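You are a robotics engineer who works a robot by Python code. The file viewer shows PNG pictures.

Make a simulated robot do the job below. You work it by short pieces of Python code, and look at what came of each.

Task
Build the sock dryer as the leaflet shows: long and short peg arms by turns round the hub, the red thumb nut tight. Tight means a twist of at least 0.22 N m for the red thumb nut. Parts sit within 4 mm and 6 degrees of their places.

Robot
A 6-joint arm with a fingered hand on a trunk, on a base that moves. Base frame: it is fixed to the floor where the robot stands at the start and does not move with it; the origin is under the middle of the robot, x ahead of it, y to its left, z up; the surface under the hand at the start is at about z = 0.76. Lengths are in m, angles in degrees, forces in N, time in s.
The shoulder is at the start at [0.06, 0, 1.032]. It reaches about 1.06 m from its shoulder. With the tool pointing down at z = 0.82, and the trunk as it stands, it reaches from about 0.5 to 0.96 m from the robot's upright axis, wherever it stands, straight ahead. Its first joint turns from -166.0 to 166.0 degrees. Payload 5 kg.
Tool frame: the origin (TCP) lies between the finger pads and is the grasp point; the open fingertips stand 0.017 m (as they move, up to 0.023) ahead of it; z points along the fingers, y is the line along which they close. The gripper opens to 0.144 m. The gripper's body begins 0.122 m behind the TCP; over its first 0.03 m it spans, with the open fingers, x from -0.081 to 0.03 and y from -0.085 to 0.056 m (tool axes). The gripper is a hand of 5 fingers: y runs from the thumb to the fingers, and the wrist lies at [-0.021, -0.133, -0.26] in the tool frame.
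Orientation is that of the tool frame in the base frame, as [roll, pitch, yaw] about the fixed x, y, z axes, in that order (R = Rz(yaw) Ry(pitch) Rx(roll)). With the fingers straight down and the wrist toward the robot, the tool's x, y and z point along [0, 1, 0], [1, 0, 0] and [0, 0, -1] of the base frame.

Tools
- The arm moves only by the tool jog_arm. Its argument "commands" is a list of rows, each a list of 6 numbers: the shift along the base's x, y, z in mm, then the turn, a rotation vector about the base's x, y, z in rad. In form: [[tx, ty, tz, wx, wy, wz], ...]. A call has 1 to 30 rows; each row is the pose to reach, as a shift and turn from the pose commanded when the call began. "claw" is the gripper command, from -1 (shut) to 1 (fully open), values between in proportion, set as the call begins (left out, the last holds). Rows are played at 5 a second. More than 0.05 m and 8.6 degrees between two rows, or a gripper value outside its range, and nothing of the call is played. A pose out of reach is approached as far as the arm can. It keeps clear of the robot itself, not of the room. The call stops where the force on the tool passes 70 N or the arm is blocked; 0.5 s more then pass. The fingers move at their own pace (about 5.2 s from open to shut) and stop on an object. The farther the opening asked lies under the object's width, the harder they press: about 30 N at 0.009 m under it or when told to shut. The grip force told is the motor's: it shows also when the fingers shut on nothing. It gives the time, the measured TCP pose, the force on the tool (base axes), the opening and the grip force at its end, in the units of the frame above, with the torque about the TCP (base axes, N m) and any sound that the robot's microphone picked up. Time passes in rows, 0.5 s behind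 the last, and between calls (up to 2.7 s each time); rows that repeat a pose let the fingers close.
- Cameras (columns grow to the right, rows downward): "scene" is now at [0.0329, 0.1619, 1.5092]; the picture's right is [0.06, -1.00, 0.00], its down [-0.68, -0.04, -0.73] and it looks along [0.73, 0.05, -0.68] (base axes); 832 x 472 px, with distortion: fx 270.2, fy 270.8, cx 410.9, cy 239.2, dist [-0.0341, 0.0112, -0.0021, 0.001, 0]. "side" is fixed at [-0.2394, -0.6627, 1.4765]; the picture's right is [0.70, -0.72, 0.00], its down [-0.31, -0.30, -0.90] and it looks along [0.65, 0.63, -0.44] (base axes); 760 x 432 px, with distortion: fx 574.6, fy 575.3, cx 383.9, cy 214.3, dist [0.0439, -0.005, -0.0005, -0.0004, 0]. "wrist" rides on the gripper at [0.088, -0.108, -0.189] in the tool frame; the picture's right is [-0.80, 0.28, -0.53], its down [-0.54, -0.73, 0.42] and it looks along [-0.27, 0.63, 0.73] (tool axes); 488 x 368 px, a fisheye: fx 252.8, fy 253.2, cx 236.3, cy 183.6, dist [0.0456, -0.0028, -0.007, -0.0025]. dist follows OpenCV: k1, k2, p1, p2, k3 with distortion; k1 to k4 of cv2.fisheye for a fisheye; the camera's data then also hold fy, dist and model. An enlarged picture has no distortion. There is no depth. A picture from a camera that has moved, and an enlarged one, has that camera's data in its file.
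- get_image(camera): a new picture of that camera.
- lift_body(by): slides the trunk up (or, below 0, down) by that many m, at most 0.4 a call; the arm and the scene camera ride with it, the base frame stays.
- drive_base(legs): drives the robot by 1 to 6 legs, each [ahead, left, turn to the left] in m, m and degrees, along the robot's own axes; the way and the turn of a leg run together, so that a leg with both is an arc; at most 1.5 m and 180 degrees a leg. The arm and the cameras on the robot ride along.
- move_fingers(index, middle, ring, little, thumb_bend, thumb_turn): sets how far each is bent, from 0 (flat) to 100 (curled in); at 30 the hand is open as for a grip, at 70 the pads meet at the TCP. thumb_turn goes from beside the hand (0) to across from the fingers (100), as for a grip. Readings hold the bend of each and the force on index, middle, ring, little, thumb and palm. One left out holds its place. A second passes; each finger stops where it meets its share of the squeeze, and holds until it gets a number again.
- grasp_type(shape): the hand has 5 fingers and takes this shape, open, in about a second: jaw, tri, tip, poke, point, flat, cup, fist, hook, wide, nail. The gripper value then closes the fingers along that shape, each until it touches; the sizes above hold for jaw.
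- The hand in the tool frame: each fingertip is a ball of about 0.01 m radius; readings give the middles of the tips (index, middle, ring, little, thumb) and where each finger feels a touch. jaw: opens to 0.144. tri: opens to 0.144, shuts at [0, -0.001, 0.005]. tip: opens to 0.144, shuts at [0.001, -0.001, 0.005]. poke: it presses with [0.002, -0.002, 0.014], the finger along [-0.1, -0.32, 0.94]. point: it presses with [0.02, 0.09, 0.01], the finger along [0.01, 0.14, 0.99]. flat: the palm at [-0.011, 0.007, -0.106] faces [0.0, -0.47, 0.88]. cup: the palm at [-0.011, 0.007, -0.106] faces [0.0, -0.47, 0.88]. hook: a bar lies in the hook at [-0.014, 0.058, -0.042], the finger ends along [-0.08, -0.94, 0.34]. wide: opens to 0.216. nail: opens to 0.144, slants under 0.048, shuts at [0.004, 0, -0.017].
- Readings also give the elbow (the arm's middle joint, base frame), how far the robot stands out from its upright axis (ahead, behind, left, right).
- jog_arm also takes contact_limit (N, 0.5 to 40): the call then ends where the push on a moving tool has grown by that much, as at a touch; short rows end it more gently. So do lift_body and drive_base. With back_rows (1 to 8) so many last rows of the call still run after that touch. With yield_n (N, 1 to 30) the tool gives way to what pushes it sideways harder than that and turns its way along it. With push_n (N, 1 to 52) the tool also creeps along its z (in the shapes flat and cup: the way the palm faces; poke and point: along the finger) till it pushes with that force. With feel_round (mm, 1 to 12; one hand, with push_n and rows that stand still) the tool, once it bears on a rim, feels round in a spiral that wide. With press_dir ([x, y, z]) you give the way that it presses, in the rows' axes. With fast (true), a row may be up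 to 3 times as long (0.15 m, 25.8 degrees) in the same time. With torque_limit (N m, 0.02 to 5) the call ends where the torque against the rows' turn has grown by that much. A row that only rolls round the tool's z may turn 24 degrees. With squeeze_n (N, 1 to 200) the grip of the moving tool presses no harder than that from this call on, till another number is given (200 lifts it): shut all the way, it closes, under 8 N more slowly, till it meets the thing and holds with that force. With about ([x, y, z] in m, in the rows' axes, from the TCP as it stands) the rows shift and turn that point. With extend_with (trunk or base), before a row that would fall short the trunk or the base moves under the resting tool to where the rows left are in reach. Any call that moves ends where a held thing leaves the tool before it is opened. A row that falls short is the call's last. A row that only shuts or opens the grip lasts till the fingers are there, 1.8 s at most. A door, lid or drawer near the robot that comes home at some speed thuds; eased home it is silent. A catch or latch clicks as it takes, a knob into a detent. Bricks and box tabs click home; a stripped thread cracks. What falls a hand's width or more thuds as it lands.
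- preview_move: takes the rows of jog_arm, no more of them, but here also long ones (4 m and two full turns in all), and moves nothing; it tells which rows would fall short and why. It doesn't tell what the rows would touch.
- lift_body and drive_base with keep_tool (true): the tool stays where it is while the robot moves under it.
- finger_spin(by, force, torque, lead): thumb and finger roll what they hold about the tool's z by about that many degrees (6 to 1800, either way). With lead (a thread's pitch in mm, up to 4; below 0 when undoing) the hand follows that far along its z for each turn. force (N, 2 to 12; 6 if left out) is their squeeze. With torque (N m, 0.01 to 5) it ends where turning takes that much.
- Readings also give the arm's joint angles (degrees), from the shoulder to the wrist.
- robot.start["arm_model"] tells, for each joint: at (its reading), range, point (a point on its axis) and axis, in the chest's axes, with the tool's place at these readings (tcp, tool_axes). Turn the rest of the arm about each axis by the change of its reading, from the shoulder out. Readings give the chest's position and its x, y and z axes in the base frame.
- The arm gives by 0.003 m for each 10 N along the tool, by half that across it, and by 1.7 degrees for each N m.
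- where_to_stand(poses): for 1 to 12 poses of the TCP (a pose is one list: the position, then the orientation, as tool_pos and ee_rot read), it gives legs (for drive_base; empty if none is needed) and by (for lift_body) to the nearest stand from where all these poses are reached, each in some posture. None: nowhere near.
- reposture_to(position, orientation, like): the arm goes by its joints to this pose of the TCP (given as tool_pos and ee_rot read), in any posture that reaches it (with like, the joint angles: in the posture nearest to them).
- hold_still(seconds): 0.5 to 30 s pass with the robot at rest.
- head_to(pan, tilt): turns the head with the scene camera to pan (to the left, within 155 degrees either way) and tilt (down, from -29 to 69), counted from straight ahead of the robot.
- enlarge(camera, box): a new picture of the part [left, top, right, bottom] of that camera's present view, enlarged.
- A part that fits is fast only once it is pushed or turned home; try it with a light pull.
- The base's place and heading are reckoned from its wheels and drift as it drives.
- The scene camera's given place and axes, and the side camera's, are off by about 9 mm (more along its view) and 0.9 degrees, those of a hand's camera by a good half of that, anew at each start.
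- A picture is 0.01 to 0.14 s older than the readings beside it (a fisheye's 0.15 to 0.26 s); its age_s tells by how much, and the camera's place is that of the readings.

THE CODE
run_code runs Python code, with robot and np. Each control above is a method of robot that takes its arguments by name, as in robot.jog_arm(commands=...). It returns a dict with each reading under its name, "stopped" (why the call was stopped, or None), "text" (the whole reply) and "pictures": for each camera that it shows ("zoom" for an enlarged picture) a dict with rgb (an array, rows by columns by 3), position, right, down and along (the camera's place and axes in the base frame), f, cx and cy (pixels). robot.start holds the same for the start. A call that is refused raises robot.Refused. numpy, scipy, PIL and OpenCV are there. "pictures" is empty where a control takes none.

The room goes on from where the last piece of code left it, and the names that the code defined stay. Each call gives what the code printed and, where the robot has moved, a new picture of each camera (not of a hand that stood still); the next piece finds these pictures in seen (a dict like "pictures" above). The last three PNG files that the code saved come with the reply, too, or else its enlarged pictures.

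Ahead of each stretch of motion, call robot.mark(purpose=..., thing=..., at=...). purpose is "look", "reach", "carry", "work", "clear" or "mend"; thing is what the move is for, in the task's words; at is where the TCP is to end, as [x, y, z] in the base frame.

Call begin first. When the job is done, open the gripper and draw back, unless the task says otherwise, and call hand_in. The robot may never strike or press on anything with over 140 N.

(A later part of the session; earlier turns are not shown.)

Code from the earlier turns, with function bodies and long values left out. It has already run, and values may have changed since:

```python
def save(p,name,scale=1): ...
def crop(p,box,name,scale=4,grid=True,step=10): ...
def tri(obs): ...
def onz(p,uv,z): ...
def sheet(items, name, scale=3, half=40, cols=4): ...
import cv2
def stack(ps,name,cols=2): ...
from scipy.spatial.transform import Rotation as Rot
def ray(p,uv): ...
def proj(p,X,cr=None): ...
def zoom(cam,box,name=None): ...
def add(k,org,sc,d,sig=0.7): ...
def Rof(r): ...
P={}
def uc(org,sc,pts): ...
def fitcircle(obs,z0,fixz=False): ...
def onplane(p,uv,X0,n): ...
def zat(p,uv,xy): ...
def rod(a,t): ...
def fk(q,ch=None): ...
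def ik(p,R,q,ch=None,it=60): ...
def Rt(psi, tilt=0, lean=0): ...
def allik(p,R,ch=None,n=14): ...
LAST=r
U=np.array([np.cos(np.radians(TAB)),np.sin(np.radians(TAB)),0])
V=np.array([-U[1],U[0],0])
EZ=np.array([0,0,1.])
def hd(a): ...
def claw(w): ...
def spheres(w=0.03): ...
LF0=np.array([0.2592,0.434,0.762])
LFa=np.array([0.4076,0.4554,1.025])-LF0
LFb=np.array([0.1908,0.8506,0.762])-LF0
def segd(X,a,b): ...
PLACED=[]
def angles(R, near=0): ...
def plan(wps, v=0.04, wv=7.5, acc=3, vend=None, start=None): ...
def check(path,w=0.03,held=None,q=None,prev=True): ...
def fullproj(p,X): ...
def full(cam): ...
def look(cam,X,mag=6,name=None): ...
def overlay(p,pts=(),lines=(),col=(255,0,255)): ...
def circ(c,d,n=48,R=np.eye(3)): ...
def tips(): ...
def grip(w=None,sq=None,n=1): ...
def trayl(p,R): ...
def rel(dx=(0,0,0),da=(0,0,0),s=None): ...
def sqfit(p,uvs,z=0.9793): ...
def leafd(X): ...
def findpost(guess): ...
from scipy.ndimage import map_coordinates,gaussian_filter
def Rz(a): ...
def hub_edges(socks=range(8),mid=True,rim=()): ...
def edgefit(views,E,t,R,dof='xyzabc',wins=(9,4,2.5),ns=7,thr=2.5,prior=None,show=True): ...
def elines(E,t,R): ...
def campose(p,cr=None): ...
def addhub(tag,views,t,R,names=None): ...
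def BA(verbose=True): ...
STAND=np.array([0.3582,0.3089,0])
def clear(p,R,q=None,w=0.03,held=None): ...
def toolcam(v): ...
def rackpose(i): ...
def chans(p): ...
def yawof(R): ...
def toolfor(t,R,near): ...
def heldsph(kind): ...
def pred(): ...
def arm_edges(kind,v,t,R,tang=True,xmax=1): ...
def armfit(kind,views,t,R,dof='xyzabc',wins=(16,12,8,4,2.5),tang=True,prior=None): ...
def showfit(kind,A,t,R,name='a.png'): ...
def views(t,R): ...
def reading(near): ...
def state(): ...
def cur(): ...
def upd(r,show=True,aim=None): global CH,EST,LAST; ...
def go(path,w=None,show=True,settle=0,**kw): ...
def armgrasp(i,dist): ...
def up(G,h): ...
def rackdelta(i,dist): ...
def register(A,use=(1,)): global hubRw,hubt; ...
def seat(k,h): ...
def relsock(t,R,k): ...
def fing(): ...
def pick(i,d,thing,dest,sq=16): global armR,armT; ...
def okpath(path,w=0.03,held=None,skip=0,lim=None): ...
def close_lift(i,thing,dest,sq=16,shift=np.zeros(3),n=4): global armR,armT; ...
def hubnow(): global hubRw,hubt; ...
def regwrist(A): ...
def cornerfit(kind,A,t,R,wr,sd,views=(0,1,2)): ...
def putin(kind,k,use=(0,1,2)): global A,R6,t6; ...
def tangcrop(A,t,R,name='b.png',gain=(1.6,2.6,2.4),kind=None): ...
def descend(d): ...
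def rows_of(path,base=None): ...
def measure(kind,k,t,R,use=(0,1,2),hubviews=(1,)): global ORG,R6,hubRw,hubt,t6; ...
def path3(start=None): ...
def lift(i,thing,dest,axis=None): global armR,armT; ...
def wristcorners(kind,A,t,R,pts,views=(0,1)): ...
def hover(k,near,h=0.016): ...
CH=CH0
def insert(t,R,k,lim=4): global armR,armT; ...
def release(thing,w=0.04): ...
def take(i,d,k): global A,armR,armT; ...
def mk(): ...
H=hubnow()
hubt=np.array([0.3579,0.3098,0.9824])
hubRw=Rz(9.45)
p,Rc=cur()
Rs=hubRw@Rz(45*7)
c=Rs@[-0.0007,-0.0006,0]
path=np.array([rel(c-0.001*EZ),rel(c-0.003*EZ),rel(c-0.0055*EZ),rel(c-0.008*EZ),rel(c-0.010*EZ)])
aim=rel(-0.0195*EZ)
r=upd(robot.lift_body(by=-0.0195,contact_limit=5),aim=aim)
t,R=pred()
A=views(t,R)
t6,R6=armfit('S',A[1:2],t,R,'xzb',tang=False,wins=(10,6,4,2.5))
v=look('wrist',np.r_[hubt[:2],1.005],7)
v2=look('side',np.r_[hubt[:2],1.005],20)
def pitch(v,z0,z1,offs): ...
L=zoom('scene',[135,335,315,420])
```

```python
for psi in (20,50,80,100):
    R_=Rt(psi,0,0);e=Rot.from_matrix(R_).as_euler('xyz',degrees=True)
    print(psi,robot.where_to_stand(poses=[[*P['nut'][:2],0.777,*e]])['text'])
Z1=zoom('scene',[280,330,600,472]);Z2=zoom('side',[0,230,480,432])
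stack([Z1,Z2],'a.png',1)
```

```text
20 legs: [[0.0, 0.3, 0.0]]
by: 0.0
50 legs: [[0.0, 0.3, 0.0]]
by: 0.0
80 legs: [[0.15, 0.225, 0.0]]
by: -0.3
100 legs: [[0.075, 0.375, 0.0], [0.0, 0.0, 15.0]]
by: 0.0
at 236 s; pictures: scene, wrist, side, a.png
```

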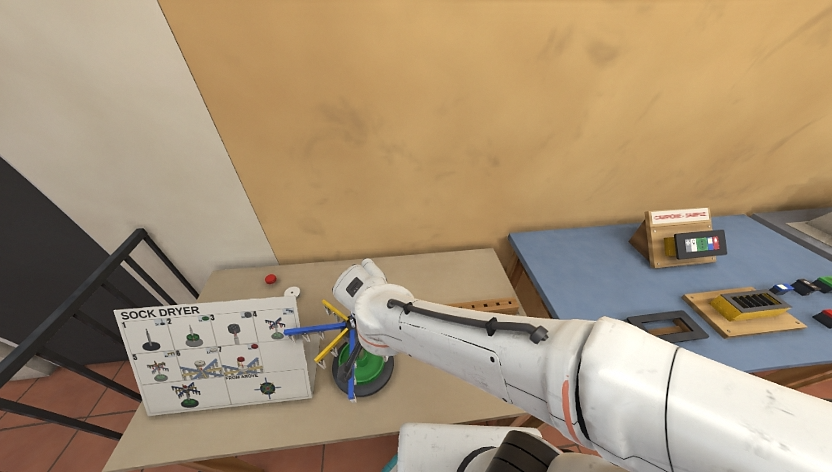

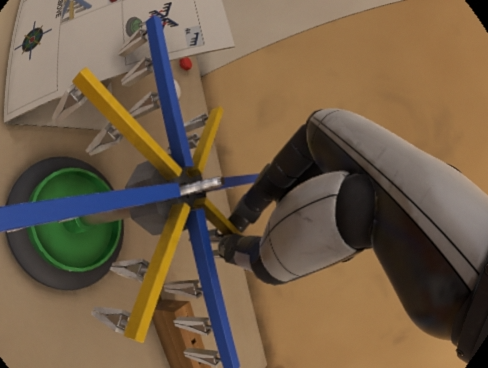

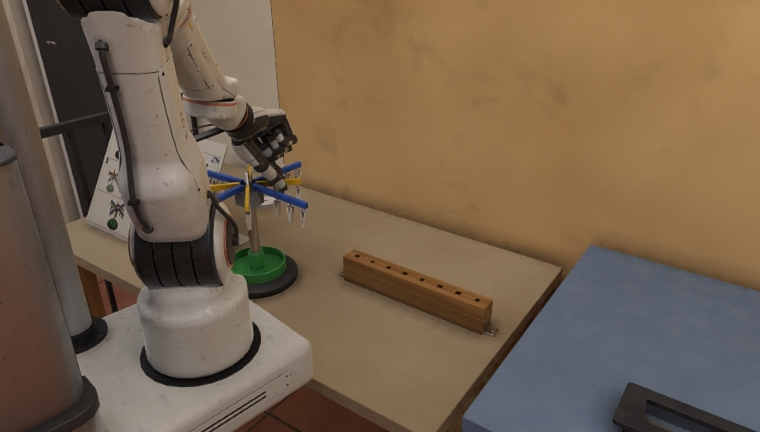

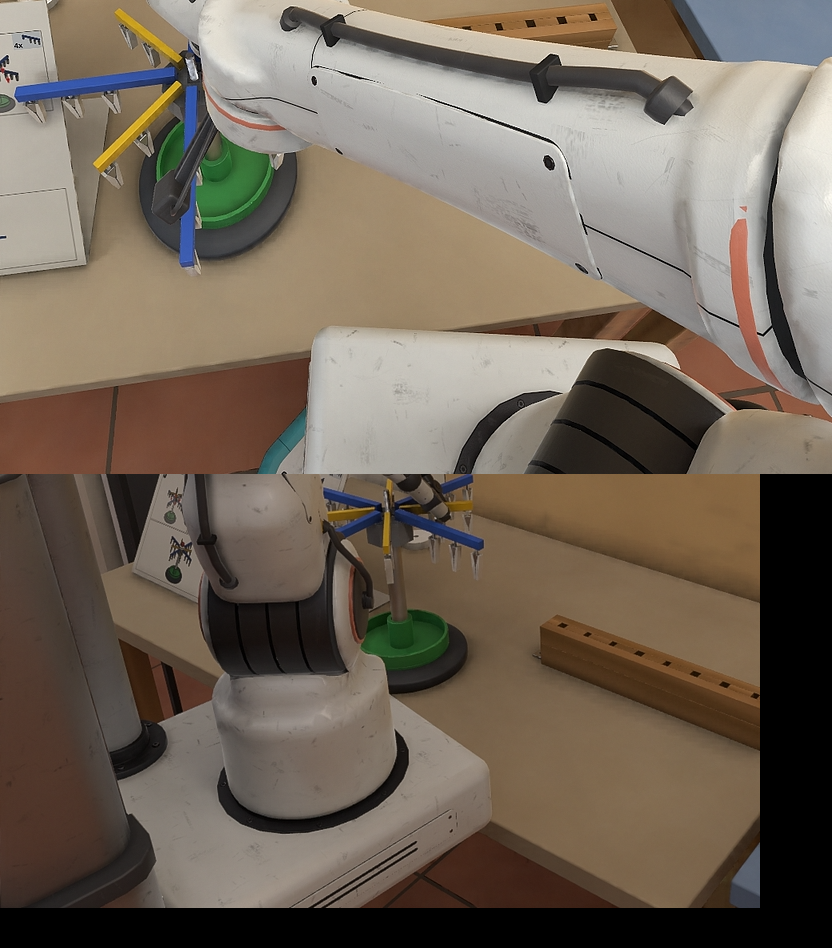

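```python
e=[onz(Z1,uv,0.761) for uv in [(0,397),(305,352),(490,325),(630,303)]]+[onz(Z2,(u,v-474),0.761) for u,v in [(492,823),(680,905),(115,622),(205,668)]]
print(np.array(e).round(3),(np.array(e)@U).round(3))
print('platform corner right',tri([(Z1,(670,346)),(Z2,(486,764-474))]))
zp=tri([(Z1,(670,346)),(Z2,(486,764-474))])[0][2]
print('left',onz(Z1,(320,329),zp),onz(Z1,(308,470),zp))
X=tri([(Z1,(670,346)),(Z2,(486,764-474))])[0]
o,d=ray(Z2,(488,826-474));k=((X-o)[:2]@d[:2])/(d[:2]@d[:2]);print('bottom',o+k*d)
print('teal',[onz(Z1,uv,0.25).round(3) for uv in [(260,472),(303,408)]])
print(LF0,LFa,LFb)
q=np.array(LAST['joint angles']);print(fk(q)[2],LAST['elbow'],LAST['stands out'])
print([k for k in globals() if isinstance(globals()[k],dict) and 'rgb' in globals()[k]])
S0=robot.start['pictures'];stack([S0['scene'],S0['side'],S0['wrist']],'a.png',2)
```

```text
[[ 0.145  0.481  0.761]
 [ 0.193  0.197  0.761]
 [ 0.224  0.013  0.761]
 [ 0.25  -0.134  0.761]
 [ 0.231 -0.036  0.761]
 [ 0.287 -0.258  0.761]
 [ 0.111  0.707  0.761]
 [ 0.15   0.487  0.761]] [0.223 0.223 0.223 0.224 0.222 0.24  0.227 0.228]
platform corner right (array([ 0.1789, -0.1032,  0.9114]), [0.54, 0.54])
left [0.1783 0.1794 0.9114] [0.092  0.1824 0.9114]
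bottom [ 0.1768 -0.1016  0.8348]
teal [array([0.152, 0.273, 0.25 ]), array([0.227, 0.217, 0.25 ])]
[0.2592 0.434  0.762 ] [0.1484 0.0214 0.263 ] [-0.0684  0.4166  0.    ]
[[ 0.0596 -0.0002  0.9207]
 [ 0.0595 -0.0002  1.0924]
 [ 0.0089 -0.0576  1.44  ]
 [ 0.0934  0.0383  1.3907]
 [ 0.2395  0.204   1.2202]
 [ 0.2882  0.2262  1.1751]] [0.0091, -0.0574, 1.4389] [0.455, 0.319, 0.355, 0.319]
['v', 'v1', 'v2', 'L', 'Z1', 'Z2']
at 236 s; pictures: a.png
```

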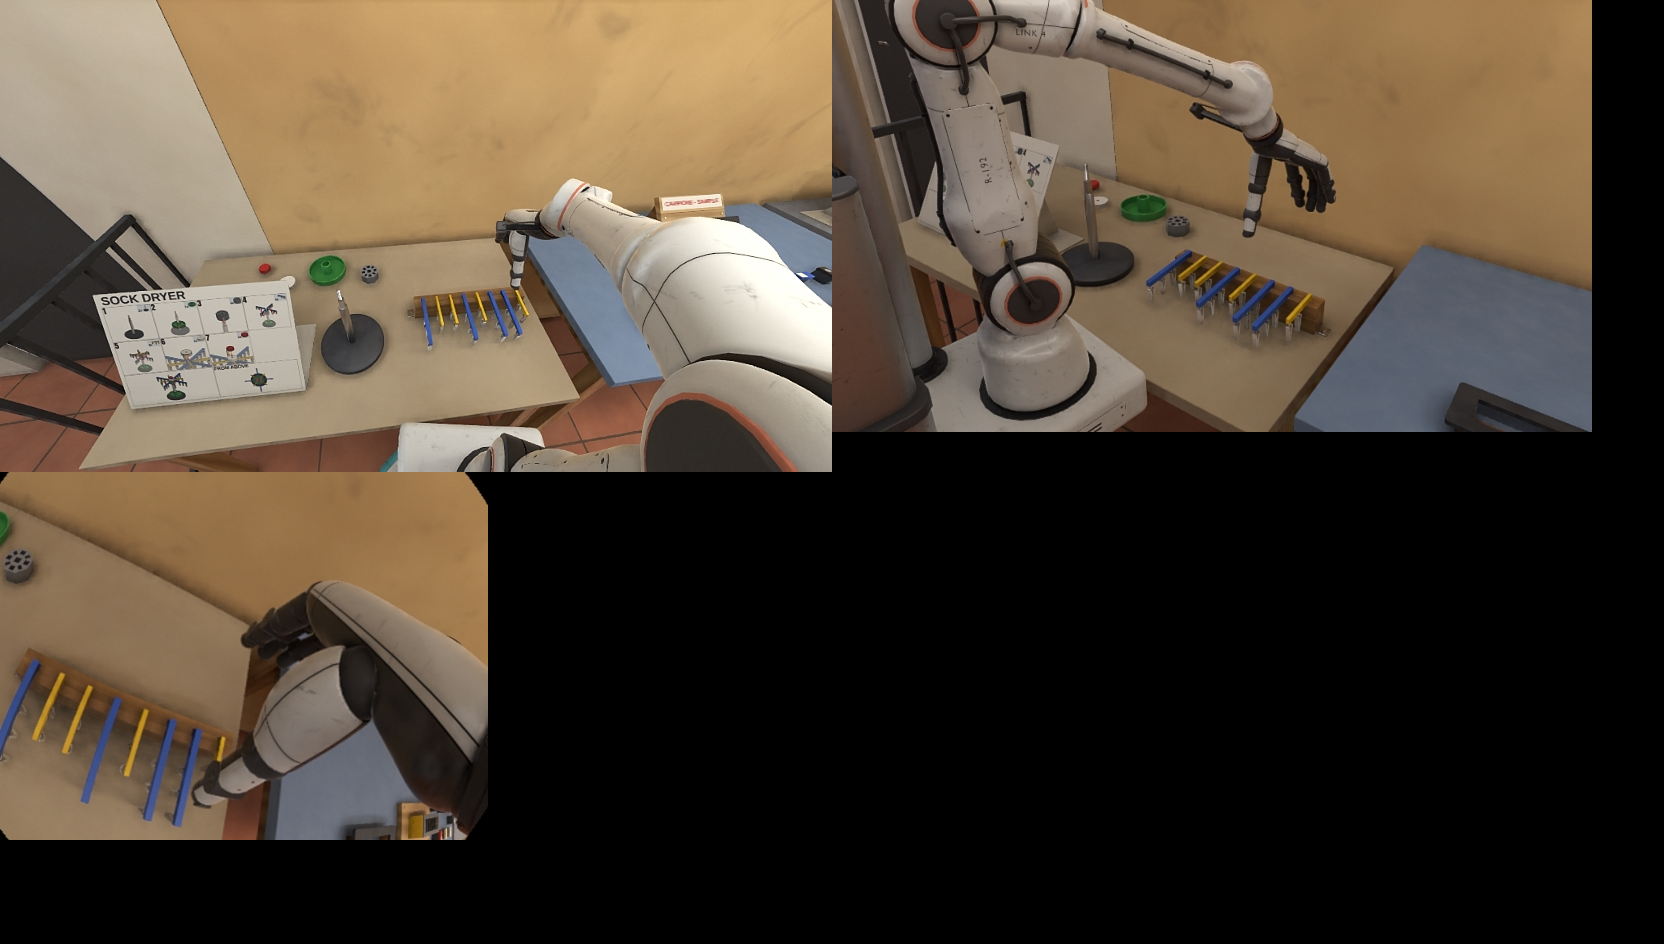

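```python
zv=look('side',STAND+0.955*EZ-0.16*V,12);zs=look('scene',STAND+0.955*EZ-0.16*U,12)
stack([overlay(zv,[STAND+z*EZ-0.165*V for z in(0.983,0.94,0.93,0.92,0.91)]),overlay(zs,[STAND+z*EZ-0.165*U for z in(0.995,0.94,0.93,0.92,0.91)])],'a.png',2)
CH0=CH.copy()
for dv in (0.22,0.30,0.38):
    CH=CH0+V*dv;print('=== dv',dv,CH)
    for name,X,psis in (('wash',np.r_[P['wash'][:2],0.777],(-30,-10,10,30,50,70,90)),('nut',np.r_[P['nut'][:2],0.777],(-40,-25,-10,5,20,100)),('stud',np.r_[hubt[:2],1.025],(-90,-60,-40,-20,10,40,60,80,110))):
        for psi in psis:
            S_=allik(X,Rt(psi),n=8)
            if not S_: print(name,psi,'none');continue
            q=S_[0];c_=clear(X,Rt(psi),q,0.06)
            print(name,psi,q.round(),{k:round(c_[k]*1000) for k in('leaf','wall','arms')})
CH=CH0
```

```text
=== dv 0.22 [-0.0363  0.217   1.0921]
wash -30 [-45.  51.   0.  82. -66.  57.  94.] {'leaf': 22, 'wall': 73, 'arms': 138}
wash -10 [-42.  46.   0.  91. -70.  39.  91.] {'leaf': 11, 'wall': 65, 'arms': 117}
wash 10 [-38.  43.   0.  97. -74.  21.  86.] {'leaf': 12, 'wall': 65, 'arms': 102}
wash 30 [-33.  42.   0.  98. -37.   4.  37.] {'leaf': 24, 'wall': 52, 'arms': 86}
wash 50 [-29.  44.   0.  95.  60.  16. -85.] {'leaf': 46, 'wall': 44, 'arms': 81}
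wash 70 [ -25.   48.    0.   87.   50.   34. -102.] {'leaf': 55, 'wall': 47, 'arms': 94}
wash 90 [ -24.   54.    0.   76.   36.   53. -115.] {'leaf': 79, 'wall': 60, 'arms': 89}
nut -40 [-48.  83.   0.  20. -66.  93.  69.] {'leaf': 9, 'wall': 7, 'arms': 91}
nut -25 [-47.  69.   0.  47. -61.  69.  74.] {'leaf': 39, 'wall': -2, 'arms': 141}
nut -10 [-45.  63.   0.  59. -58.  52.  71.] {'leaf': 44, 'wall': -8, 'arms': 150}
nut 5 [-43.  59.   0.  66. -54.  37.  62.] {'leaf': 49, 'wall': -9, 'arms': 149}
nut 20 [-40.  57.   0.  70. -41.  25.  43.] {'leaf': 56, 'wall': -14, 'arms': 144}
nut 100 none
stud -90 [-36.  -5.   0. 124. -62. 103. 102.] {'leaf': 98, 'wall': 295, 'arms': 18}
stud -60 [-38. -16.   0. 134. -64.  86.  89.] {'leaf': 109, 'wall': 359, 'arms': 21}
stud -40 [-36. -25.   0. 141. -62.  72.  76.] {'leaf': 121, 'wall': 363, 'arms': 18}
stud -20 [-30. -33.   0. 146. -53.  56.  57.] {'leaf': 135, 'wall': 351, 'arms': 19}
stud 10 none
stud 40 [  2. -30.   0. 144.  23.  50. -78.] {'leaf': 94, 'wall': 330, 'arms': 19}
stud 60 [   7.  -22.    0.  139.   25.   65. -107.] {'leaf': 87, 'wall': 328, 'arms': 18}
stud 80 [   7.  -13.    0.  132.   19.   78. -128.] {'leaf': 88, 'wall': 335, 'arms': 20}
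stud 110 [   4.   -3.    0.  121.    5.   96. -154.] {'leaf': 88, 'wall': 335, 'arms': 19}
=== dv 0.3 [-0.0495  0.2959  1.0921]
wash -30 [-38.  45.   0.  92. -69.  49.  99.] {'leaf': 23, 'wall': 73, 'arms': 152}
wash -10 [-35.  41.   0. 100. -77.  32.  97.] {'leaf': 13, 'wall': 65, 'arms': 124}
wash 10 [-31.  39.   0. 104. -86.  14.  95.] {'leaf': 14, 'wall': 65, 'arms': 105}
wash 30 [-25.  39.   0. 104.  88.   3. -93.] {'leaf': 25, 'wall': 52, 'arms': 90}
wash 50 [ -21.   41.    0.  100.   67.   21. -100.] {'leaf': 46, 'wall': 44, 'arms': 83}
wash 70 [ -18.   46.    0.   92.   50.   38. -111.] {'leaf': 55, 'wall': 47, 'arms': 98}
wash 90 [ -17.   51.    0.   81.   35.   57. -123.] {'leaf': 79, 'wall': 60, 'arms': 89}
nut -40 [-43.  66.   0.  53. -63.  74.  82.] {'leaf': 53, 'wall': 7, 'arms': 181}
nut -25 [-42.  60.   0.  65. -62.  58.  81.] {'leaf': 54, 'wall': -2, 'arms': 186}
nut -10 [-40.  55.   0.  73. -61.  43.  76.] {'leaf': 55, 'wall': -8, 'arms': 180}
nut 5 [-37.  52.   0.  79. -57.  29.  67.] {'leaf': 56, 'wall': -9, 'arms': 169}
nut 20 [-34.  51.   0.  81. -40.  17.  42.] {'leaf': 62, 'wall': -14, 'arms': 162}
nut 100 [ -23.   73.    0.   39.   19.   76. -115.] {'leaf': 73, 'wall': -4, 'arms': 123}
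stud -90 [-24. -10.   0. 128. -63.  96.  97.] {'leaf': 98, 'wall': 295, 'arms': 18}
stud -60 [-24. -22.   0. 139. -63.  77.  81.] {'leaf': 109, 'wall': 359, 'arms': 21}
stud -40 [-20. -30.   0. 144. -57.  62.  65.] {'leaf': 121, 'wall': 363, 'arms': 18}
stud -20 none
stud 10 none
stud 40 [ 19. -25.   0. 141.  26.  59. -98.] {'leaf': 94, 'wall': 330, 'arms': 19}
stud 60 [  21.  -16.    0.  134.   21.   74. -121.] {'leaf': 87, 'wall': 328, 'arms': 18}
stud 80 [  19.   -8.    0.  127.   13.   86. -140.] {'leaf': 88, 'wall': 335, 'arms': 20}
stud 110 [  14.    1.    0.  117.   -2.  103. -165.] {'leaf': 88, 'wall': 335, 'arms': 19}
=== dv 0.38 [-0.0627  0.3748  1.0921]
wash -30 [-31.  41.   0. 100. -74.  42. 102.] {'leaf': 25, 'wall': 73, 'arms': 160}
wash -10 [-27.  38.   0. 106. -84.  25. 102.] {'leaf': 14, 'wall': 65, 'arms': 130}
wash 10 [ -22.   37.    0.  109. -106.    9.  111.] {'leaf': 15, 'wall': 65, 'arms': 108}
wash 30 [-17.  37.   0. 107. -81.  -9.  75.] {'leaf': 26, 'wall': 52, 'arms': 91}
wash 50 [ -13.   40.    0.  102.   66.   26. -109.] {'leaf': 46, 'wall': 44, 'arms': 86}
wash 70 [ -10.   45.    0.   93.   48.   43. -118.] {'leaf': 55, 'wall': 47, 'arms': 99}
wash 90 [  -9.   51.    0.   82.   32.   61. -130.] {'leaf': 79, 'wall': 60, 'arms': 89}
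nut -40 [-37.  58.   0.  68. -63.  64.  87.] {'leaf': 66, 'wall': 7, 'arms': 221}
nut -25 [-36.  53.   0.  77. -64.  49.  85.] {'leaf': 63, 'wall': -2, 'arms': 214}
nut -10 [-33.  50.   0.  83. -65.  35.  80.] {'leaf': 59, 'wall': -8, 'arms': 200}
nut 5 [-30.  48.   0.  87. -60.  21.  69.] {'leaf': 60, 'wall': -9, 'arms': 186}
nut 20 [-27.  48.   0.  88. -32.  10.  32.] {'leaf': 65, 'wall': -14, 'arms': 174}
nut 100 [ -17.   69.    0.   47.   19.   77. -123.] {'leaf': 89, 'wall': -4, 'arms': 150}
stud -90 [-11. -12.   0. 130. -64.  88.  91.] {'leaf': 98, 'wall': 295, 'arms': 18}
stud -60 [ -8. -24.   0. 140. -60.  66.  72.] {'leaf': 109, 'wall': 359, 'arms': 21}
stud -40 [ -1. -30.   0. 145. -49.  49.  50.] {'leaf': 121, 'wall': 363, 'arms': 18}
stud -20 [ 10. -33.   0. 146. -21.  36.   9.] {'leaf': 135, 'wall': 351, 'arms': 19}
stud 10 [ 25. -28.   0. 143.  22.  45. -69.] {'leaf': 118, 'wall': 348, 'arms': 18}
stud 40 [  32.  -16.    0.  134.   24.   67. -112.] {'leaf': 94, 'wall': 330, 'arms': 19}
stud 60 [  31.   -8.    0.  127.   17.   81. -132.] {'leaf': 87, 'wall': 328, 'arms': 18}
stud 80 [  29.   -1.    0.  120.    8.   93. -150.] {'leaf': 88, 'wall': 335, 'arms': 20}
stud 110 [  23.    7.    0.  110. -119. -109.   76.] {'leaf': 88, 'wall': 335, 'arms': 19}
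at 236 s; pictures: a.png
```

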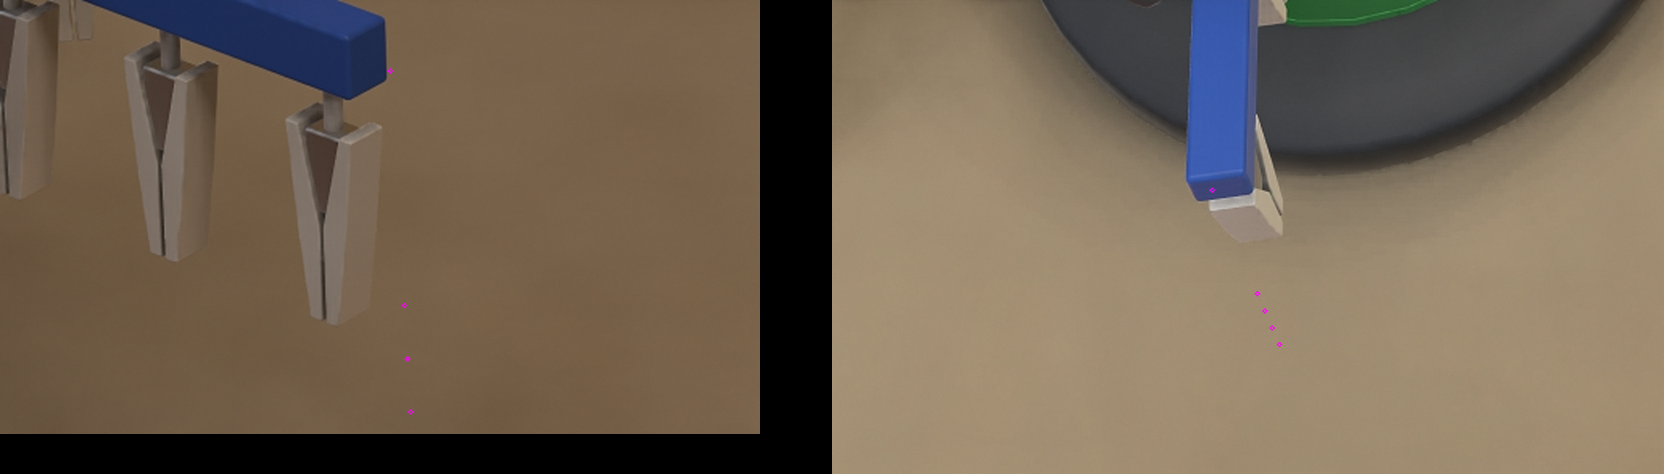

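```python
DV=0.38
Gw=np.r_[P['wash'][:2],0.777,80,0,-1]
pre=np.r_[Gw[:3]-V*DV,80,0,-1];pre[2]=1.07
def mk(): return plan([rel(0.045*EZ),np.r_[0.50,0.26,1.085,58,-15,-4],pre])
okpath(mk(),0.06,skip=2)
print({k:round(v*1000) for k,v in clear(*cur(),None,0.03).items()})
release('short peg arm',0.03)
robot.mark(purpose='reach',thing='white washer',at=Gw[:3].round(4).tolist())
r=go(mk(),w=0.078);fing()
robot.mark(purpose='look',thing='floor to the left',at=state()[:3].round(4).tolist())
r=upd(robot.head_to(pan=3.6,tilt=62))
H=[look(c_,STAND+0.985*EZ,5) for c_ in('scene','side')];stack(H,'a.png',2)
```

```text
rows 10 {'post': (76, 2), 'leaf': (139, 2), 'table': (282, 2), 'wall': (53, 9), 'arms': (57, 2), 'hub': (82, 2)} jump 40.1 [  -9.   27.    0.   77.   17.   79. -106.] every row is in reach
Traceback (most recent call last):
  File "code113", line 5, in <module>
    okpath(mk(),0.06,skip=2)
    ~~~~~~^^^^^^^^^^^^^^^^^^
  File "code61", line 13, in okpath
    assert good and txt.startswith('every') and jump<20 and min(v[0] for v in m.values())>=(lim if lim is not None else 8)
           ^^^^^^^^^^^^^^^^^^^^^^^^^^^^^^^^^^^^^^^^^^^^^^^^^^^^^^^^^^^^^^^^^^^^^^^^^^^^^^^^^^^^^^^^^^^^^^^^^^^^^^^^^^^^^^^
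AssertionError
at 236 s; pictures: scene, wrist, side
```

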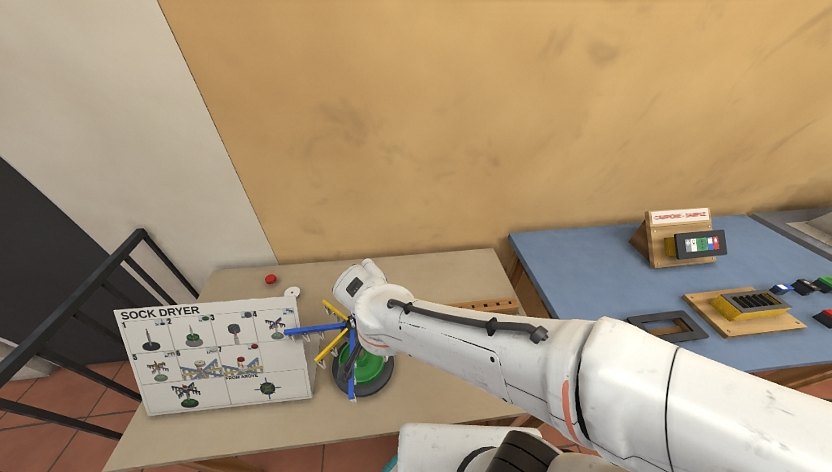

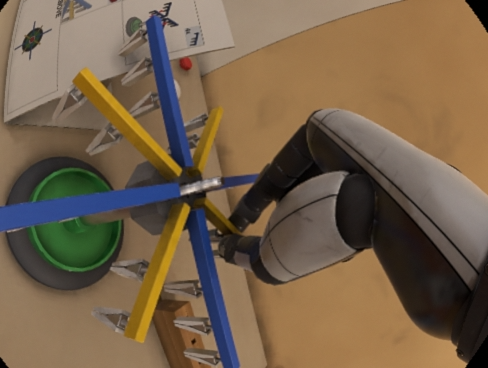

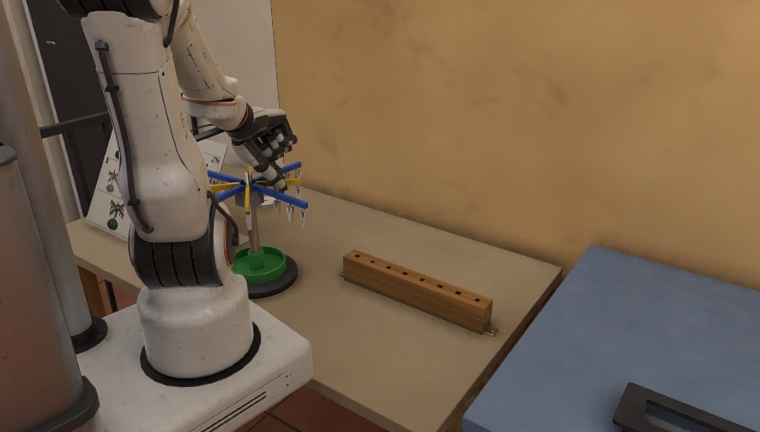

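```python
def retime(wps,jmax=13,v=0.04,wv=7.5,acc=3):
    D=np.vstack([state(),plan(wps,v=0.004,wv=0.75,acc=1)]);q=np.array(LAST['joint angles'],float);Q=[]
    for s_ in D: q,ok=ik(s_[:3],Rt(*s_[3:]),q);Q.append(q)
    dD=np.diff(D,axis=0);c=np.r_[0,np.cumsum(np.max([np.linalg.norm(dD[:,:3],axis=1)/v,np.linalg.norm(dD[:,3:],axis=1)/wv,np.abs(np.diff(Q,axis=0)).max(1)/jmax],0))]
    n=1
    while True:
        k=np.arange(n);sp=np.minimum(1,np.minimum((k+1)/acc,(n-k)/acc))
        if sp.sum()>=c[-1]: break
        n+=1
    cs=np.cumsum(sp)/sp.sum()*c[-1]
    return np.array([np.interp(cs,c,D[:,j]) for j in range(6)]).T
pre[:3]-=0.025*U
def mk(): return retime([rel(0.045*EZ),np.r_[0.49,0.26,1.085,56,-14,-4],pre])
okpath(mk(),0.06,skip=2)
print({k:round(v*1000) for k,v in clear(*cur(),None,0.03).items()})
release('short peg arm',0.03)
robot.mark(purpose='reach',thing='white washer',at=Gw[:3].round(4).tolist())
r=go(mk(),w=0.078);fing()
robot.mark(purpose='look',thing='floor to the left',at=state()[:3].round(4).tolist())
r=upd(robot.head_to(pan=3.6,tilt=62))
H=[look(c_,STAND+0.985*EZ,5) for c_ in('scene','side')];stack(H,'a.png',2)
```

```text
rows 15 {'post': (58, 2), 'leaf': (124, 2), 'table': (263, 2), 'wall': (78, 14), 'arms': (37, 2), 'hub': (59, 2)} jump 12.8 [  -9.   23.    0.   83.   18.   78. -107.] every row is in reach
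{'post': 37, 'leaf': 96, 'table': 214, 'wall': 322, 'arms': 4, 'hub': 28}
t 238.5 stop None read [  0.4127   0.2701   0.9933  48.8    -26.1     -7.1   ] F [-1.1, 0.2, -0.1] T [0.03, -0.06, -0.02] w 0.0289 ff [0.0, 0.0, 0.1, 0.1, 0.1, 0.1] q [-48.5, -19.1, 0.0, 146.6, -80.2, 21.8, 49.3]
  tips [0.0011, 0.0244, 0.0066] [0.0001, -0.0263, 0.004] mid [-0.0115, -0.0049, -0.0669] bend [61.0, 93.0, 95.0, 96.0, 62.0, 100.0] gf 0.0
t 242.5 stop None read [ 0.6325  0.2305  1.0694 79.8     0.1    -1.4   ] F [0.3, -0.2, 0.3] T [-0.02, -0.01, 0.04] w 0.0747 ff [0.0, 0.0, 0.0, 0.0, 0.0, 0.0] q [-8.9, 22.3, 0.0, 83.9, 18.3, 77.4, -107.3]
  tips [0.0009, 0.0485, 0.0063] [0.0001, -0.0492, 0.0044] mid [-0.0115, -0.0049, -0.0669] bend [48.0, 93.0, 95.0, 96.0, 50.0, 100.0] gf 0.1
t 243.7 stop None read [ 0.6326  0.2306  1.0695 79.8     0.1    -1.4   ] F [0.9, 0.0, -0.3] T [-0.05, -0.03, 0.01] w 0.0747 ff [0.0, 0.0, 0.1, 0.1, 0.0, 0.0] q [-8.9, 22.3, 0.0, 83.9, 18.3, 77.5, -107.2]
at 244 s; pictures: scene, wrist, side, a.png
```

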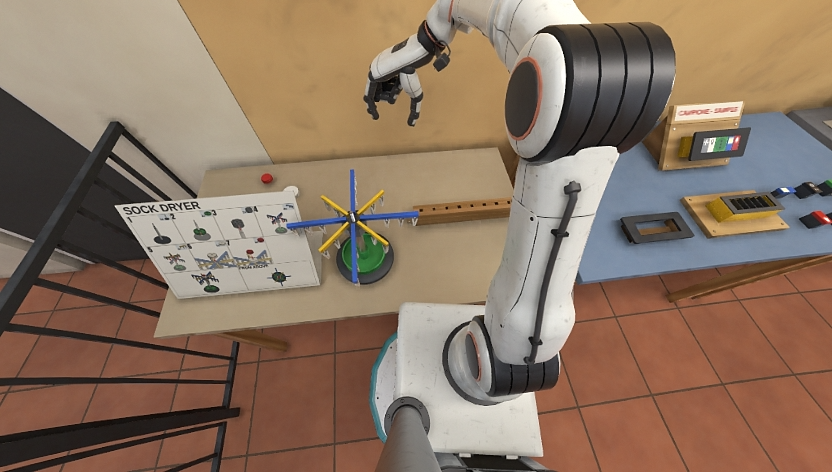

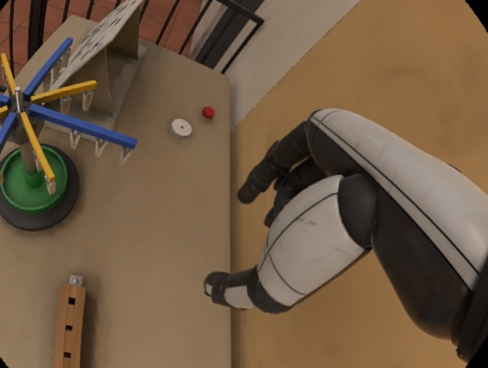

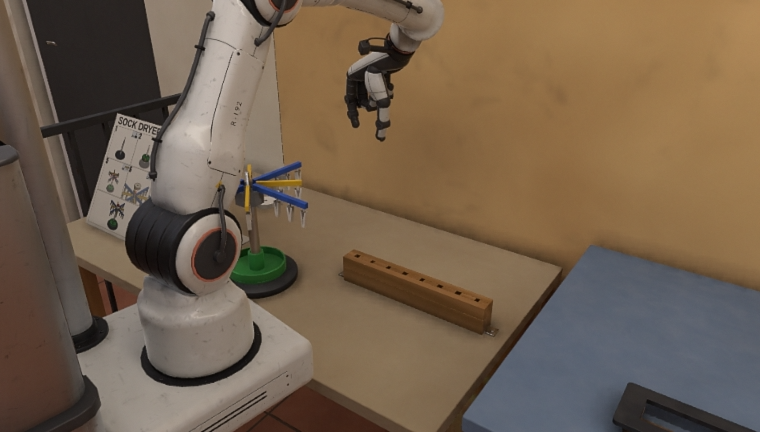

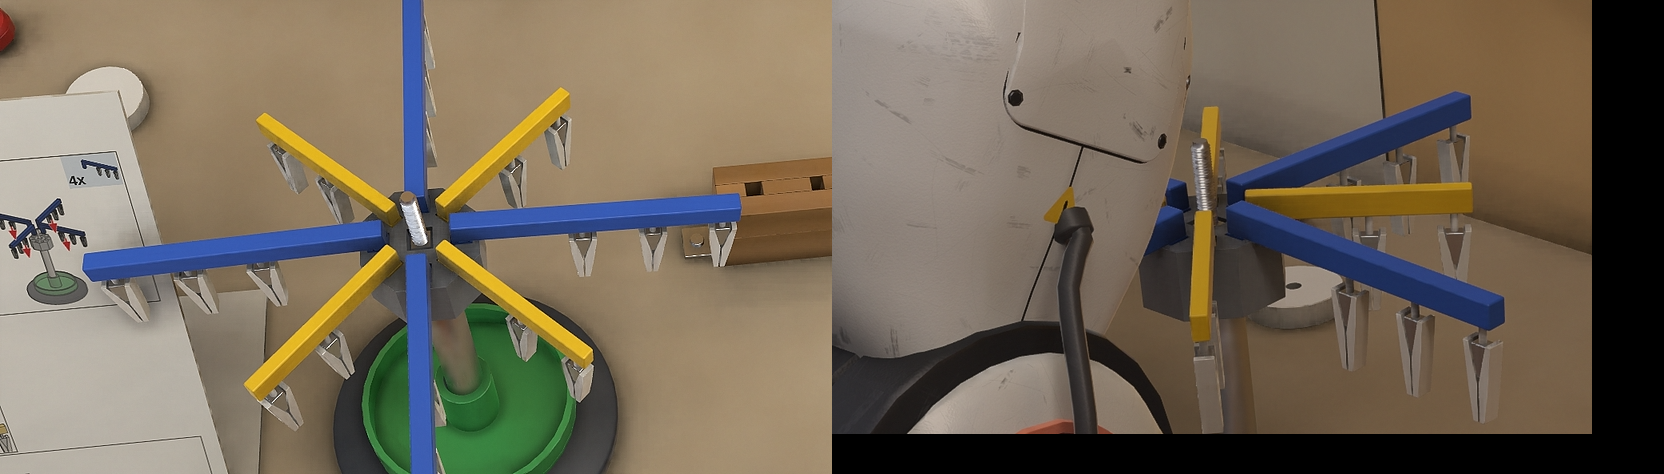

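```python
Fs=full('scene');Fw=full('wrist');Fd=full('side')
def fray(p,uv):
    o,R=campose(p);K=np.array([[p['f'],0,p['cx']],[0,p['fy'],p['cy']],[0,0,1]]);a=np.array([[uv]],float)
    n=(cv2.fisheye.undistortPoints(a,K,np.array(p['dist'],float)) if p.get('model')=='fisheye' else cv2.undistortPoints(a,K,np.array(p['dist'],float)))[0,0]
    d=R@np.r_[n,1];return o,d/np.linalg.norm(d)
def fonz(p,uv,z): o,d=fray(p,uv);return o+d*(z-o[2])/d[2]
for n,uv,z in [('rail post foot',(238,412),0),('rail low',(235,345),0.1),('rail low',(216,470),0.1),('leg',(288,347),0),('rail top',(115,125),1.0),('rail top',(0,320),1.0),('base',(371,385),0.25)]:
    X=fonz(Fs,uv,z);print(n,X.round(3),'U,V',round(X@U,3),round(X@V,3),'dist to new base',round(np.linalg.norm((X-V*DV)[:2]),3))
seam=0.859*U+0.63*V
Ws=[look('scene',seam+0.86*EZ,6),look('side',seam+0.86*EZ,6),look('wrist',seam+0.86*EZ,4)]
stack(Ws,'a.png',2)
PRE=[look(c_,np.r_[hubt[:2],1.005],20) for c_ in('scene','side')]+[look('scene',np.r_[P['nut'][:2],0.78],20)]
stack([overlay(p_,[np.r_[hubt[:2],1.0185]],[circ(np.r_[P['nut'][:2],0.780],0.035)]) for p_ in PRE],'b.png',2)
PREW=look('scene',STAND+0.9*EZ,2)
```

```text
rail post foot [-0.161  0.978  0.   ] U,V 0.002 0.992 dist to new base 0.612
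rail low [0.134 1.038 0.1  ] U,V 0.303 1.002 dist to new base 0.692
rail low [-0.361  0.948  0.1  ] U,V -0.2 0.994 dist to new base 0.646
leg [0.15  0.808 0.   ] U,V 0.281 0.772 dist to new base 0.483
rail top [0.643 1.074 1.   ] U,V 0.811 0.954 dist to new base 0.994
rail top [0.077 0.967 1.   ] U,V 0.235 0.941 dist to new base 0.608
base [-0.004  0.312  0.25 ] U,V 0.047 0.308 dist to new base 0.086
at 244 s; pictures: a.png, b.png
```

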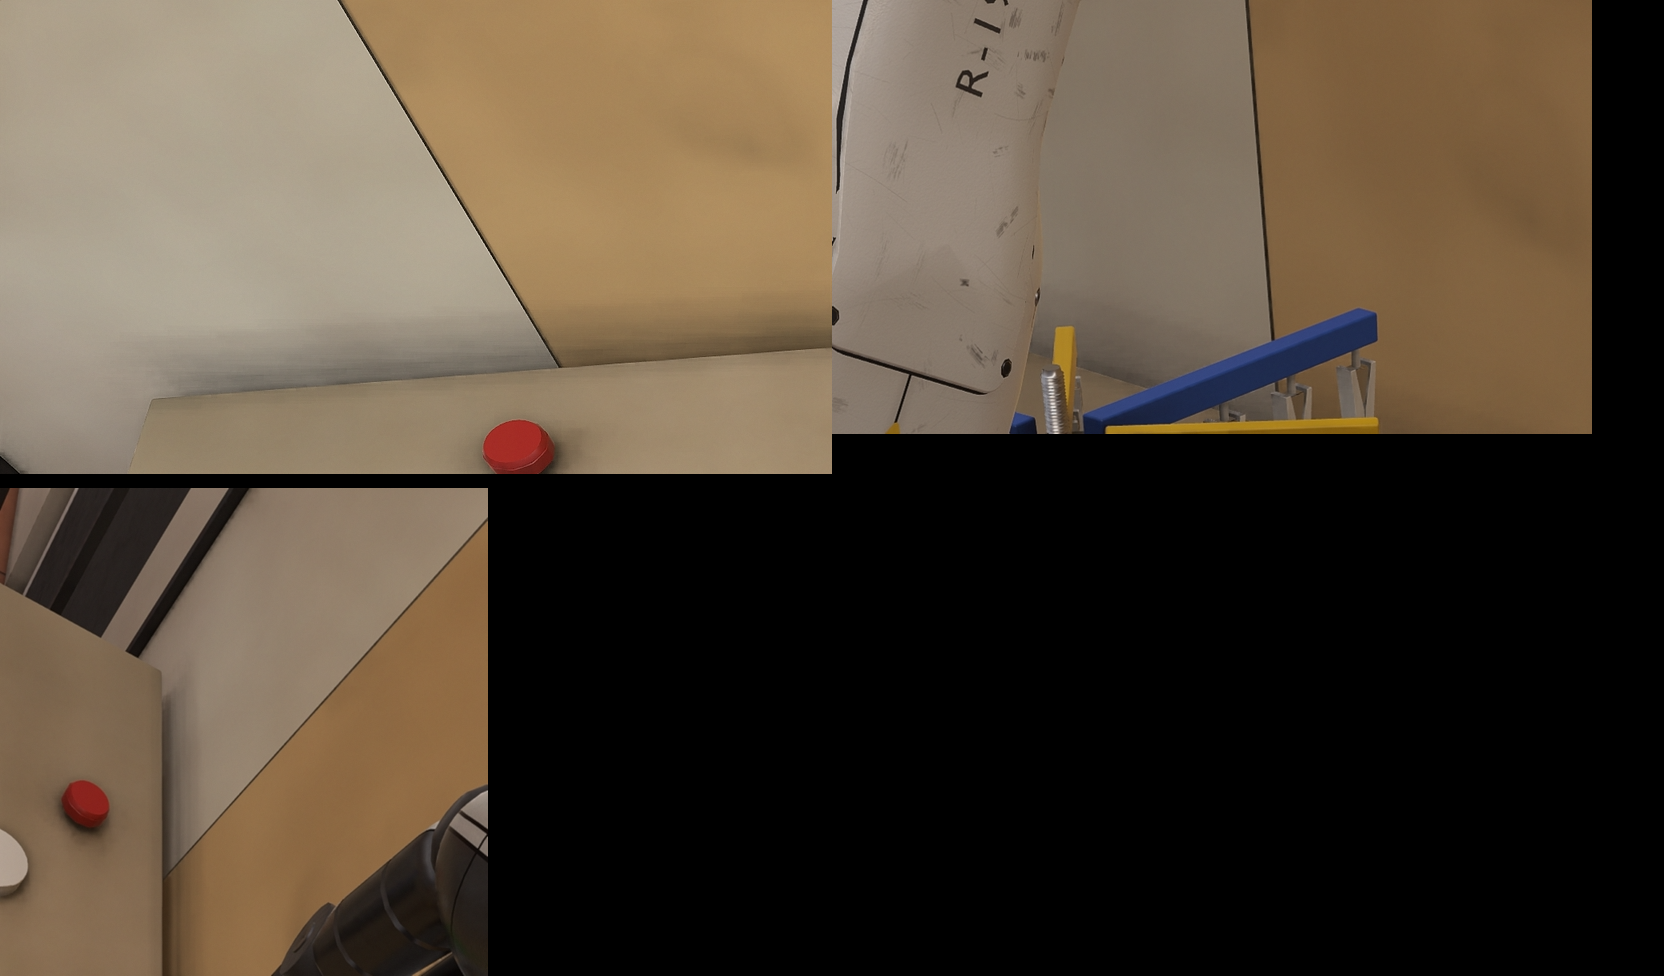

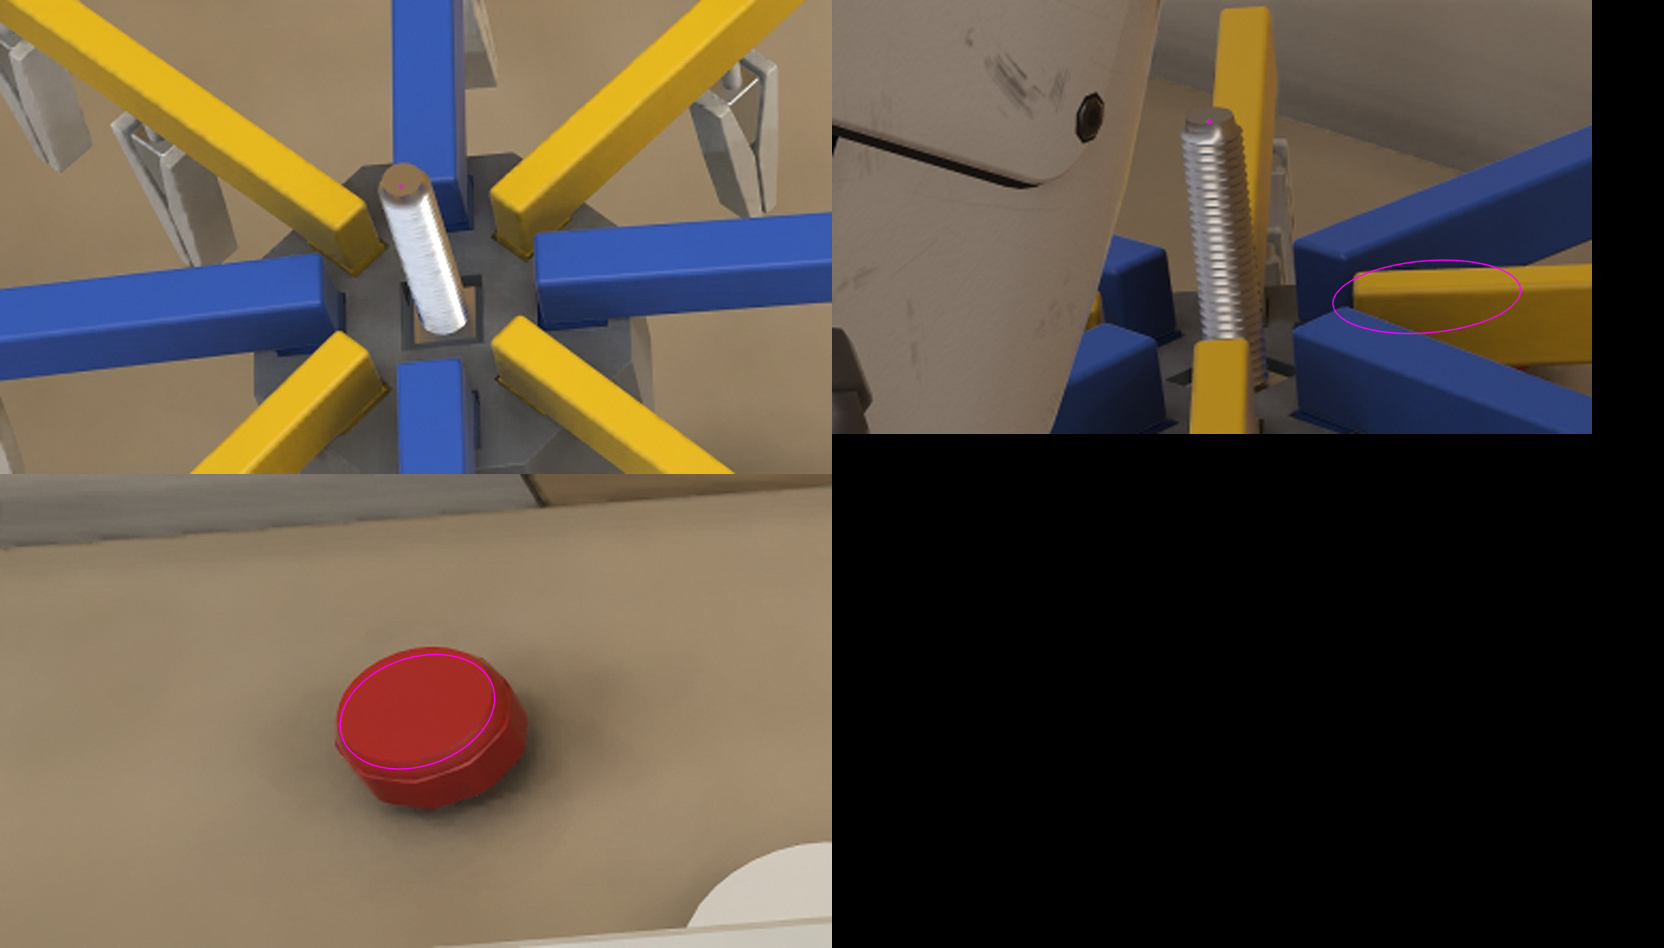

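```python
obs=[(Ws[0],(340,2)),(Ws[0],(560,366)),(Ws[1],(1247.5-832,2)),(Ws[1],(1272.5-832,338)),(Ws[2],(487,519-488)),(Ws[2],(165,878-488))]
M=[];b=[]
for p_,uv in obs:
    o,d=ray(p_,uv);n=np.array([-d[1],d[0]]);n/=np.linalg.norm(n);M.append(n);b.append(n@o[:2])
x=np.linalg.lstsq(np.array(M),np.array(b),rcond=None)[0];print('seam',x,x@U[:2],x@V[:2],(np.array(M)@x-b)*1000)
print('stud',tri([(PRE[0],(403,181)),(PRE[1],(1209-832,117))]))
robot.mark(purpose='reach',thing='white washer',at=Gw[:3].round(4).tolist())
aim=rel(V*DV)
r=robot.drive_base(legs=[[float(V[0]*DV),float(V[1]*DV),0]]);print(r['text'])
upd(r,aim=aim)
PS=[look(c_,np.r_[hubt[:2],1.005],20) for c_ in('scene','side')]+[look('scene',np.r_[P['nut'][:2],0.78],20),look('wrist',np.r_[(P['nut'][:2]+P['wash'][:2])/2,0.78],5)]
stack([overlay(p_,[np.r_[hubt[:2],1.0185]],[circ(np.r_[P['nut'][:2],0.780],0.035),circ(np.r_[P['wash'][:2],0.7738],0.056)]) for p_ in PS],'b.png',2)
```

```text
seam [0.7546 0.7324] 0.8651689210867654 0.5977556896971271 [ 0.2745 -0.0888  0.1964 -0.5901 -0.6609  0.8837]
stud (array([0.3581, 0.3088, 1.0193]), [0.21, 0.21])
t: 246.2
tool_pos: [0.572, 0.5996, 1.0712]
ee_rot: [178.9, -0.2, 170.0]
force: [0.7, 0.2, -0.5]
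ft_torque: [0.05, 0.04, 0.0]
grip_width: 0.0747
grip_force: 0.1
shape: tip
bend: [48.0, 93.0, 95.0, 96.0, 50.0, 100.0]
finger forces: [0.0, 0.1, 0.1, 0.0, 0.1, 0.1]
fingertips: [[0.0009, 0.0485, 0.0063], [-0.0115, -0.0049, -0.0669], [-0.0349, -0.0099, -0.0791], [-0.0519, -0.0123, -0.088], [0.0001, -0.0492, 0.0044]]
joint angles: [-8.8, 22.5, 0.0, 83.3, 17.7, 78.2, -107.5]
elbow: [0.1675, 0.3974, 1.404]
trunk travel left (down, up): [-0.501, 0.089]
robot x, y, heading: [-0.0644, 0.3694, -0.3]
stands out: [0.727, 0.319, 0.319, 0.319]
chest position: [-0.0624, 0.3732, 1.0919]
chest axes: [[1.0, -0.0039, -0.0013], [0.0039, 1.0, -0.0004], [0.0013, 0.0004, 1.0]]
head pan, tilt: [3.6, 62.0]
t 246.2 stop None read [ 0.572   0.5996  1.0712 80.      0.2    -1.1   ] F [0.7, 0.2, -0.5] T [0.05, 0.04, 0.0] w 0.0747 ff [0.0, 0.1, 0.1, 0.0, 0.1, 0.1] q [-8.8, 22.5, 0.0, 83.3, 17.7, 78.2, -107.5]
at 246 s; pictures: scene, wrist, side, b.png
```

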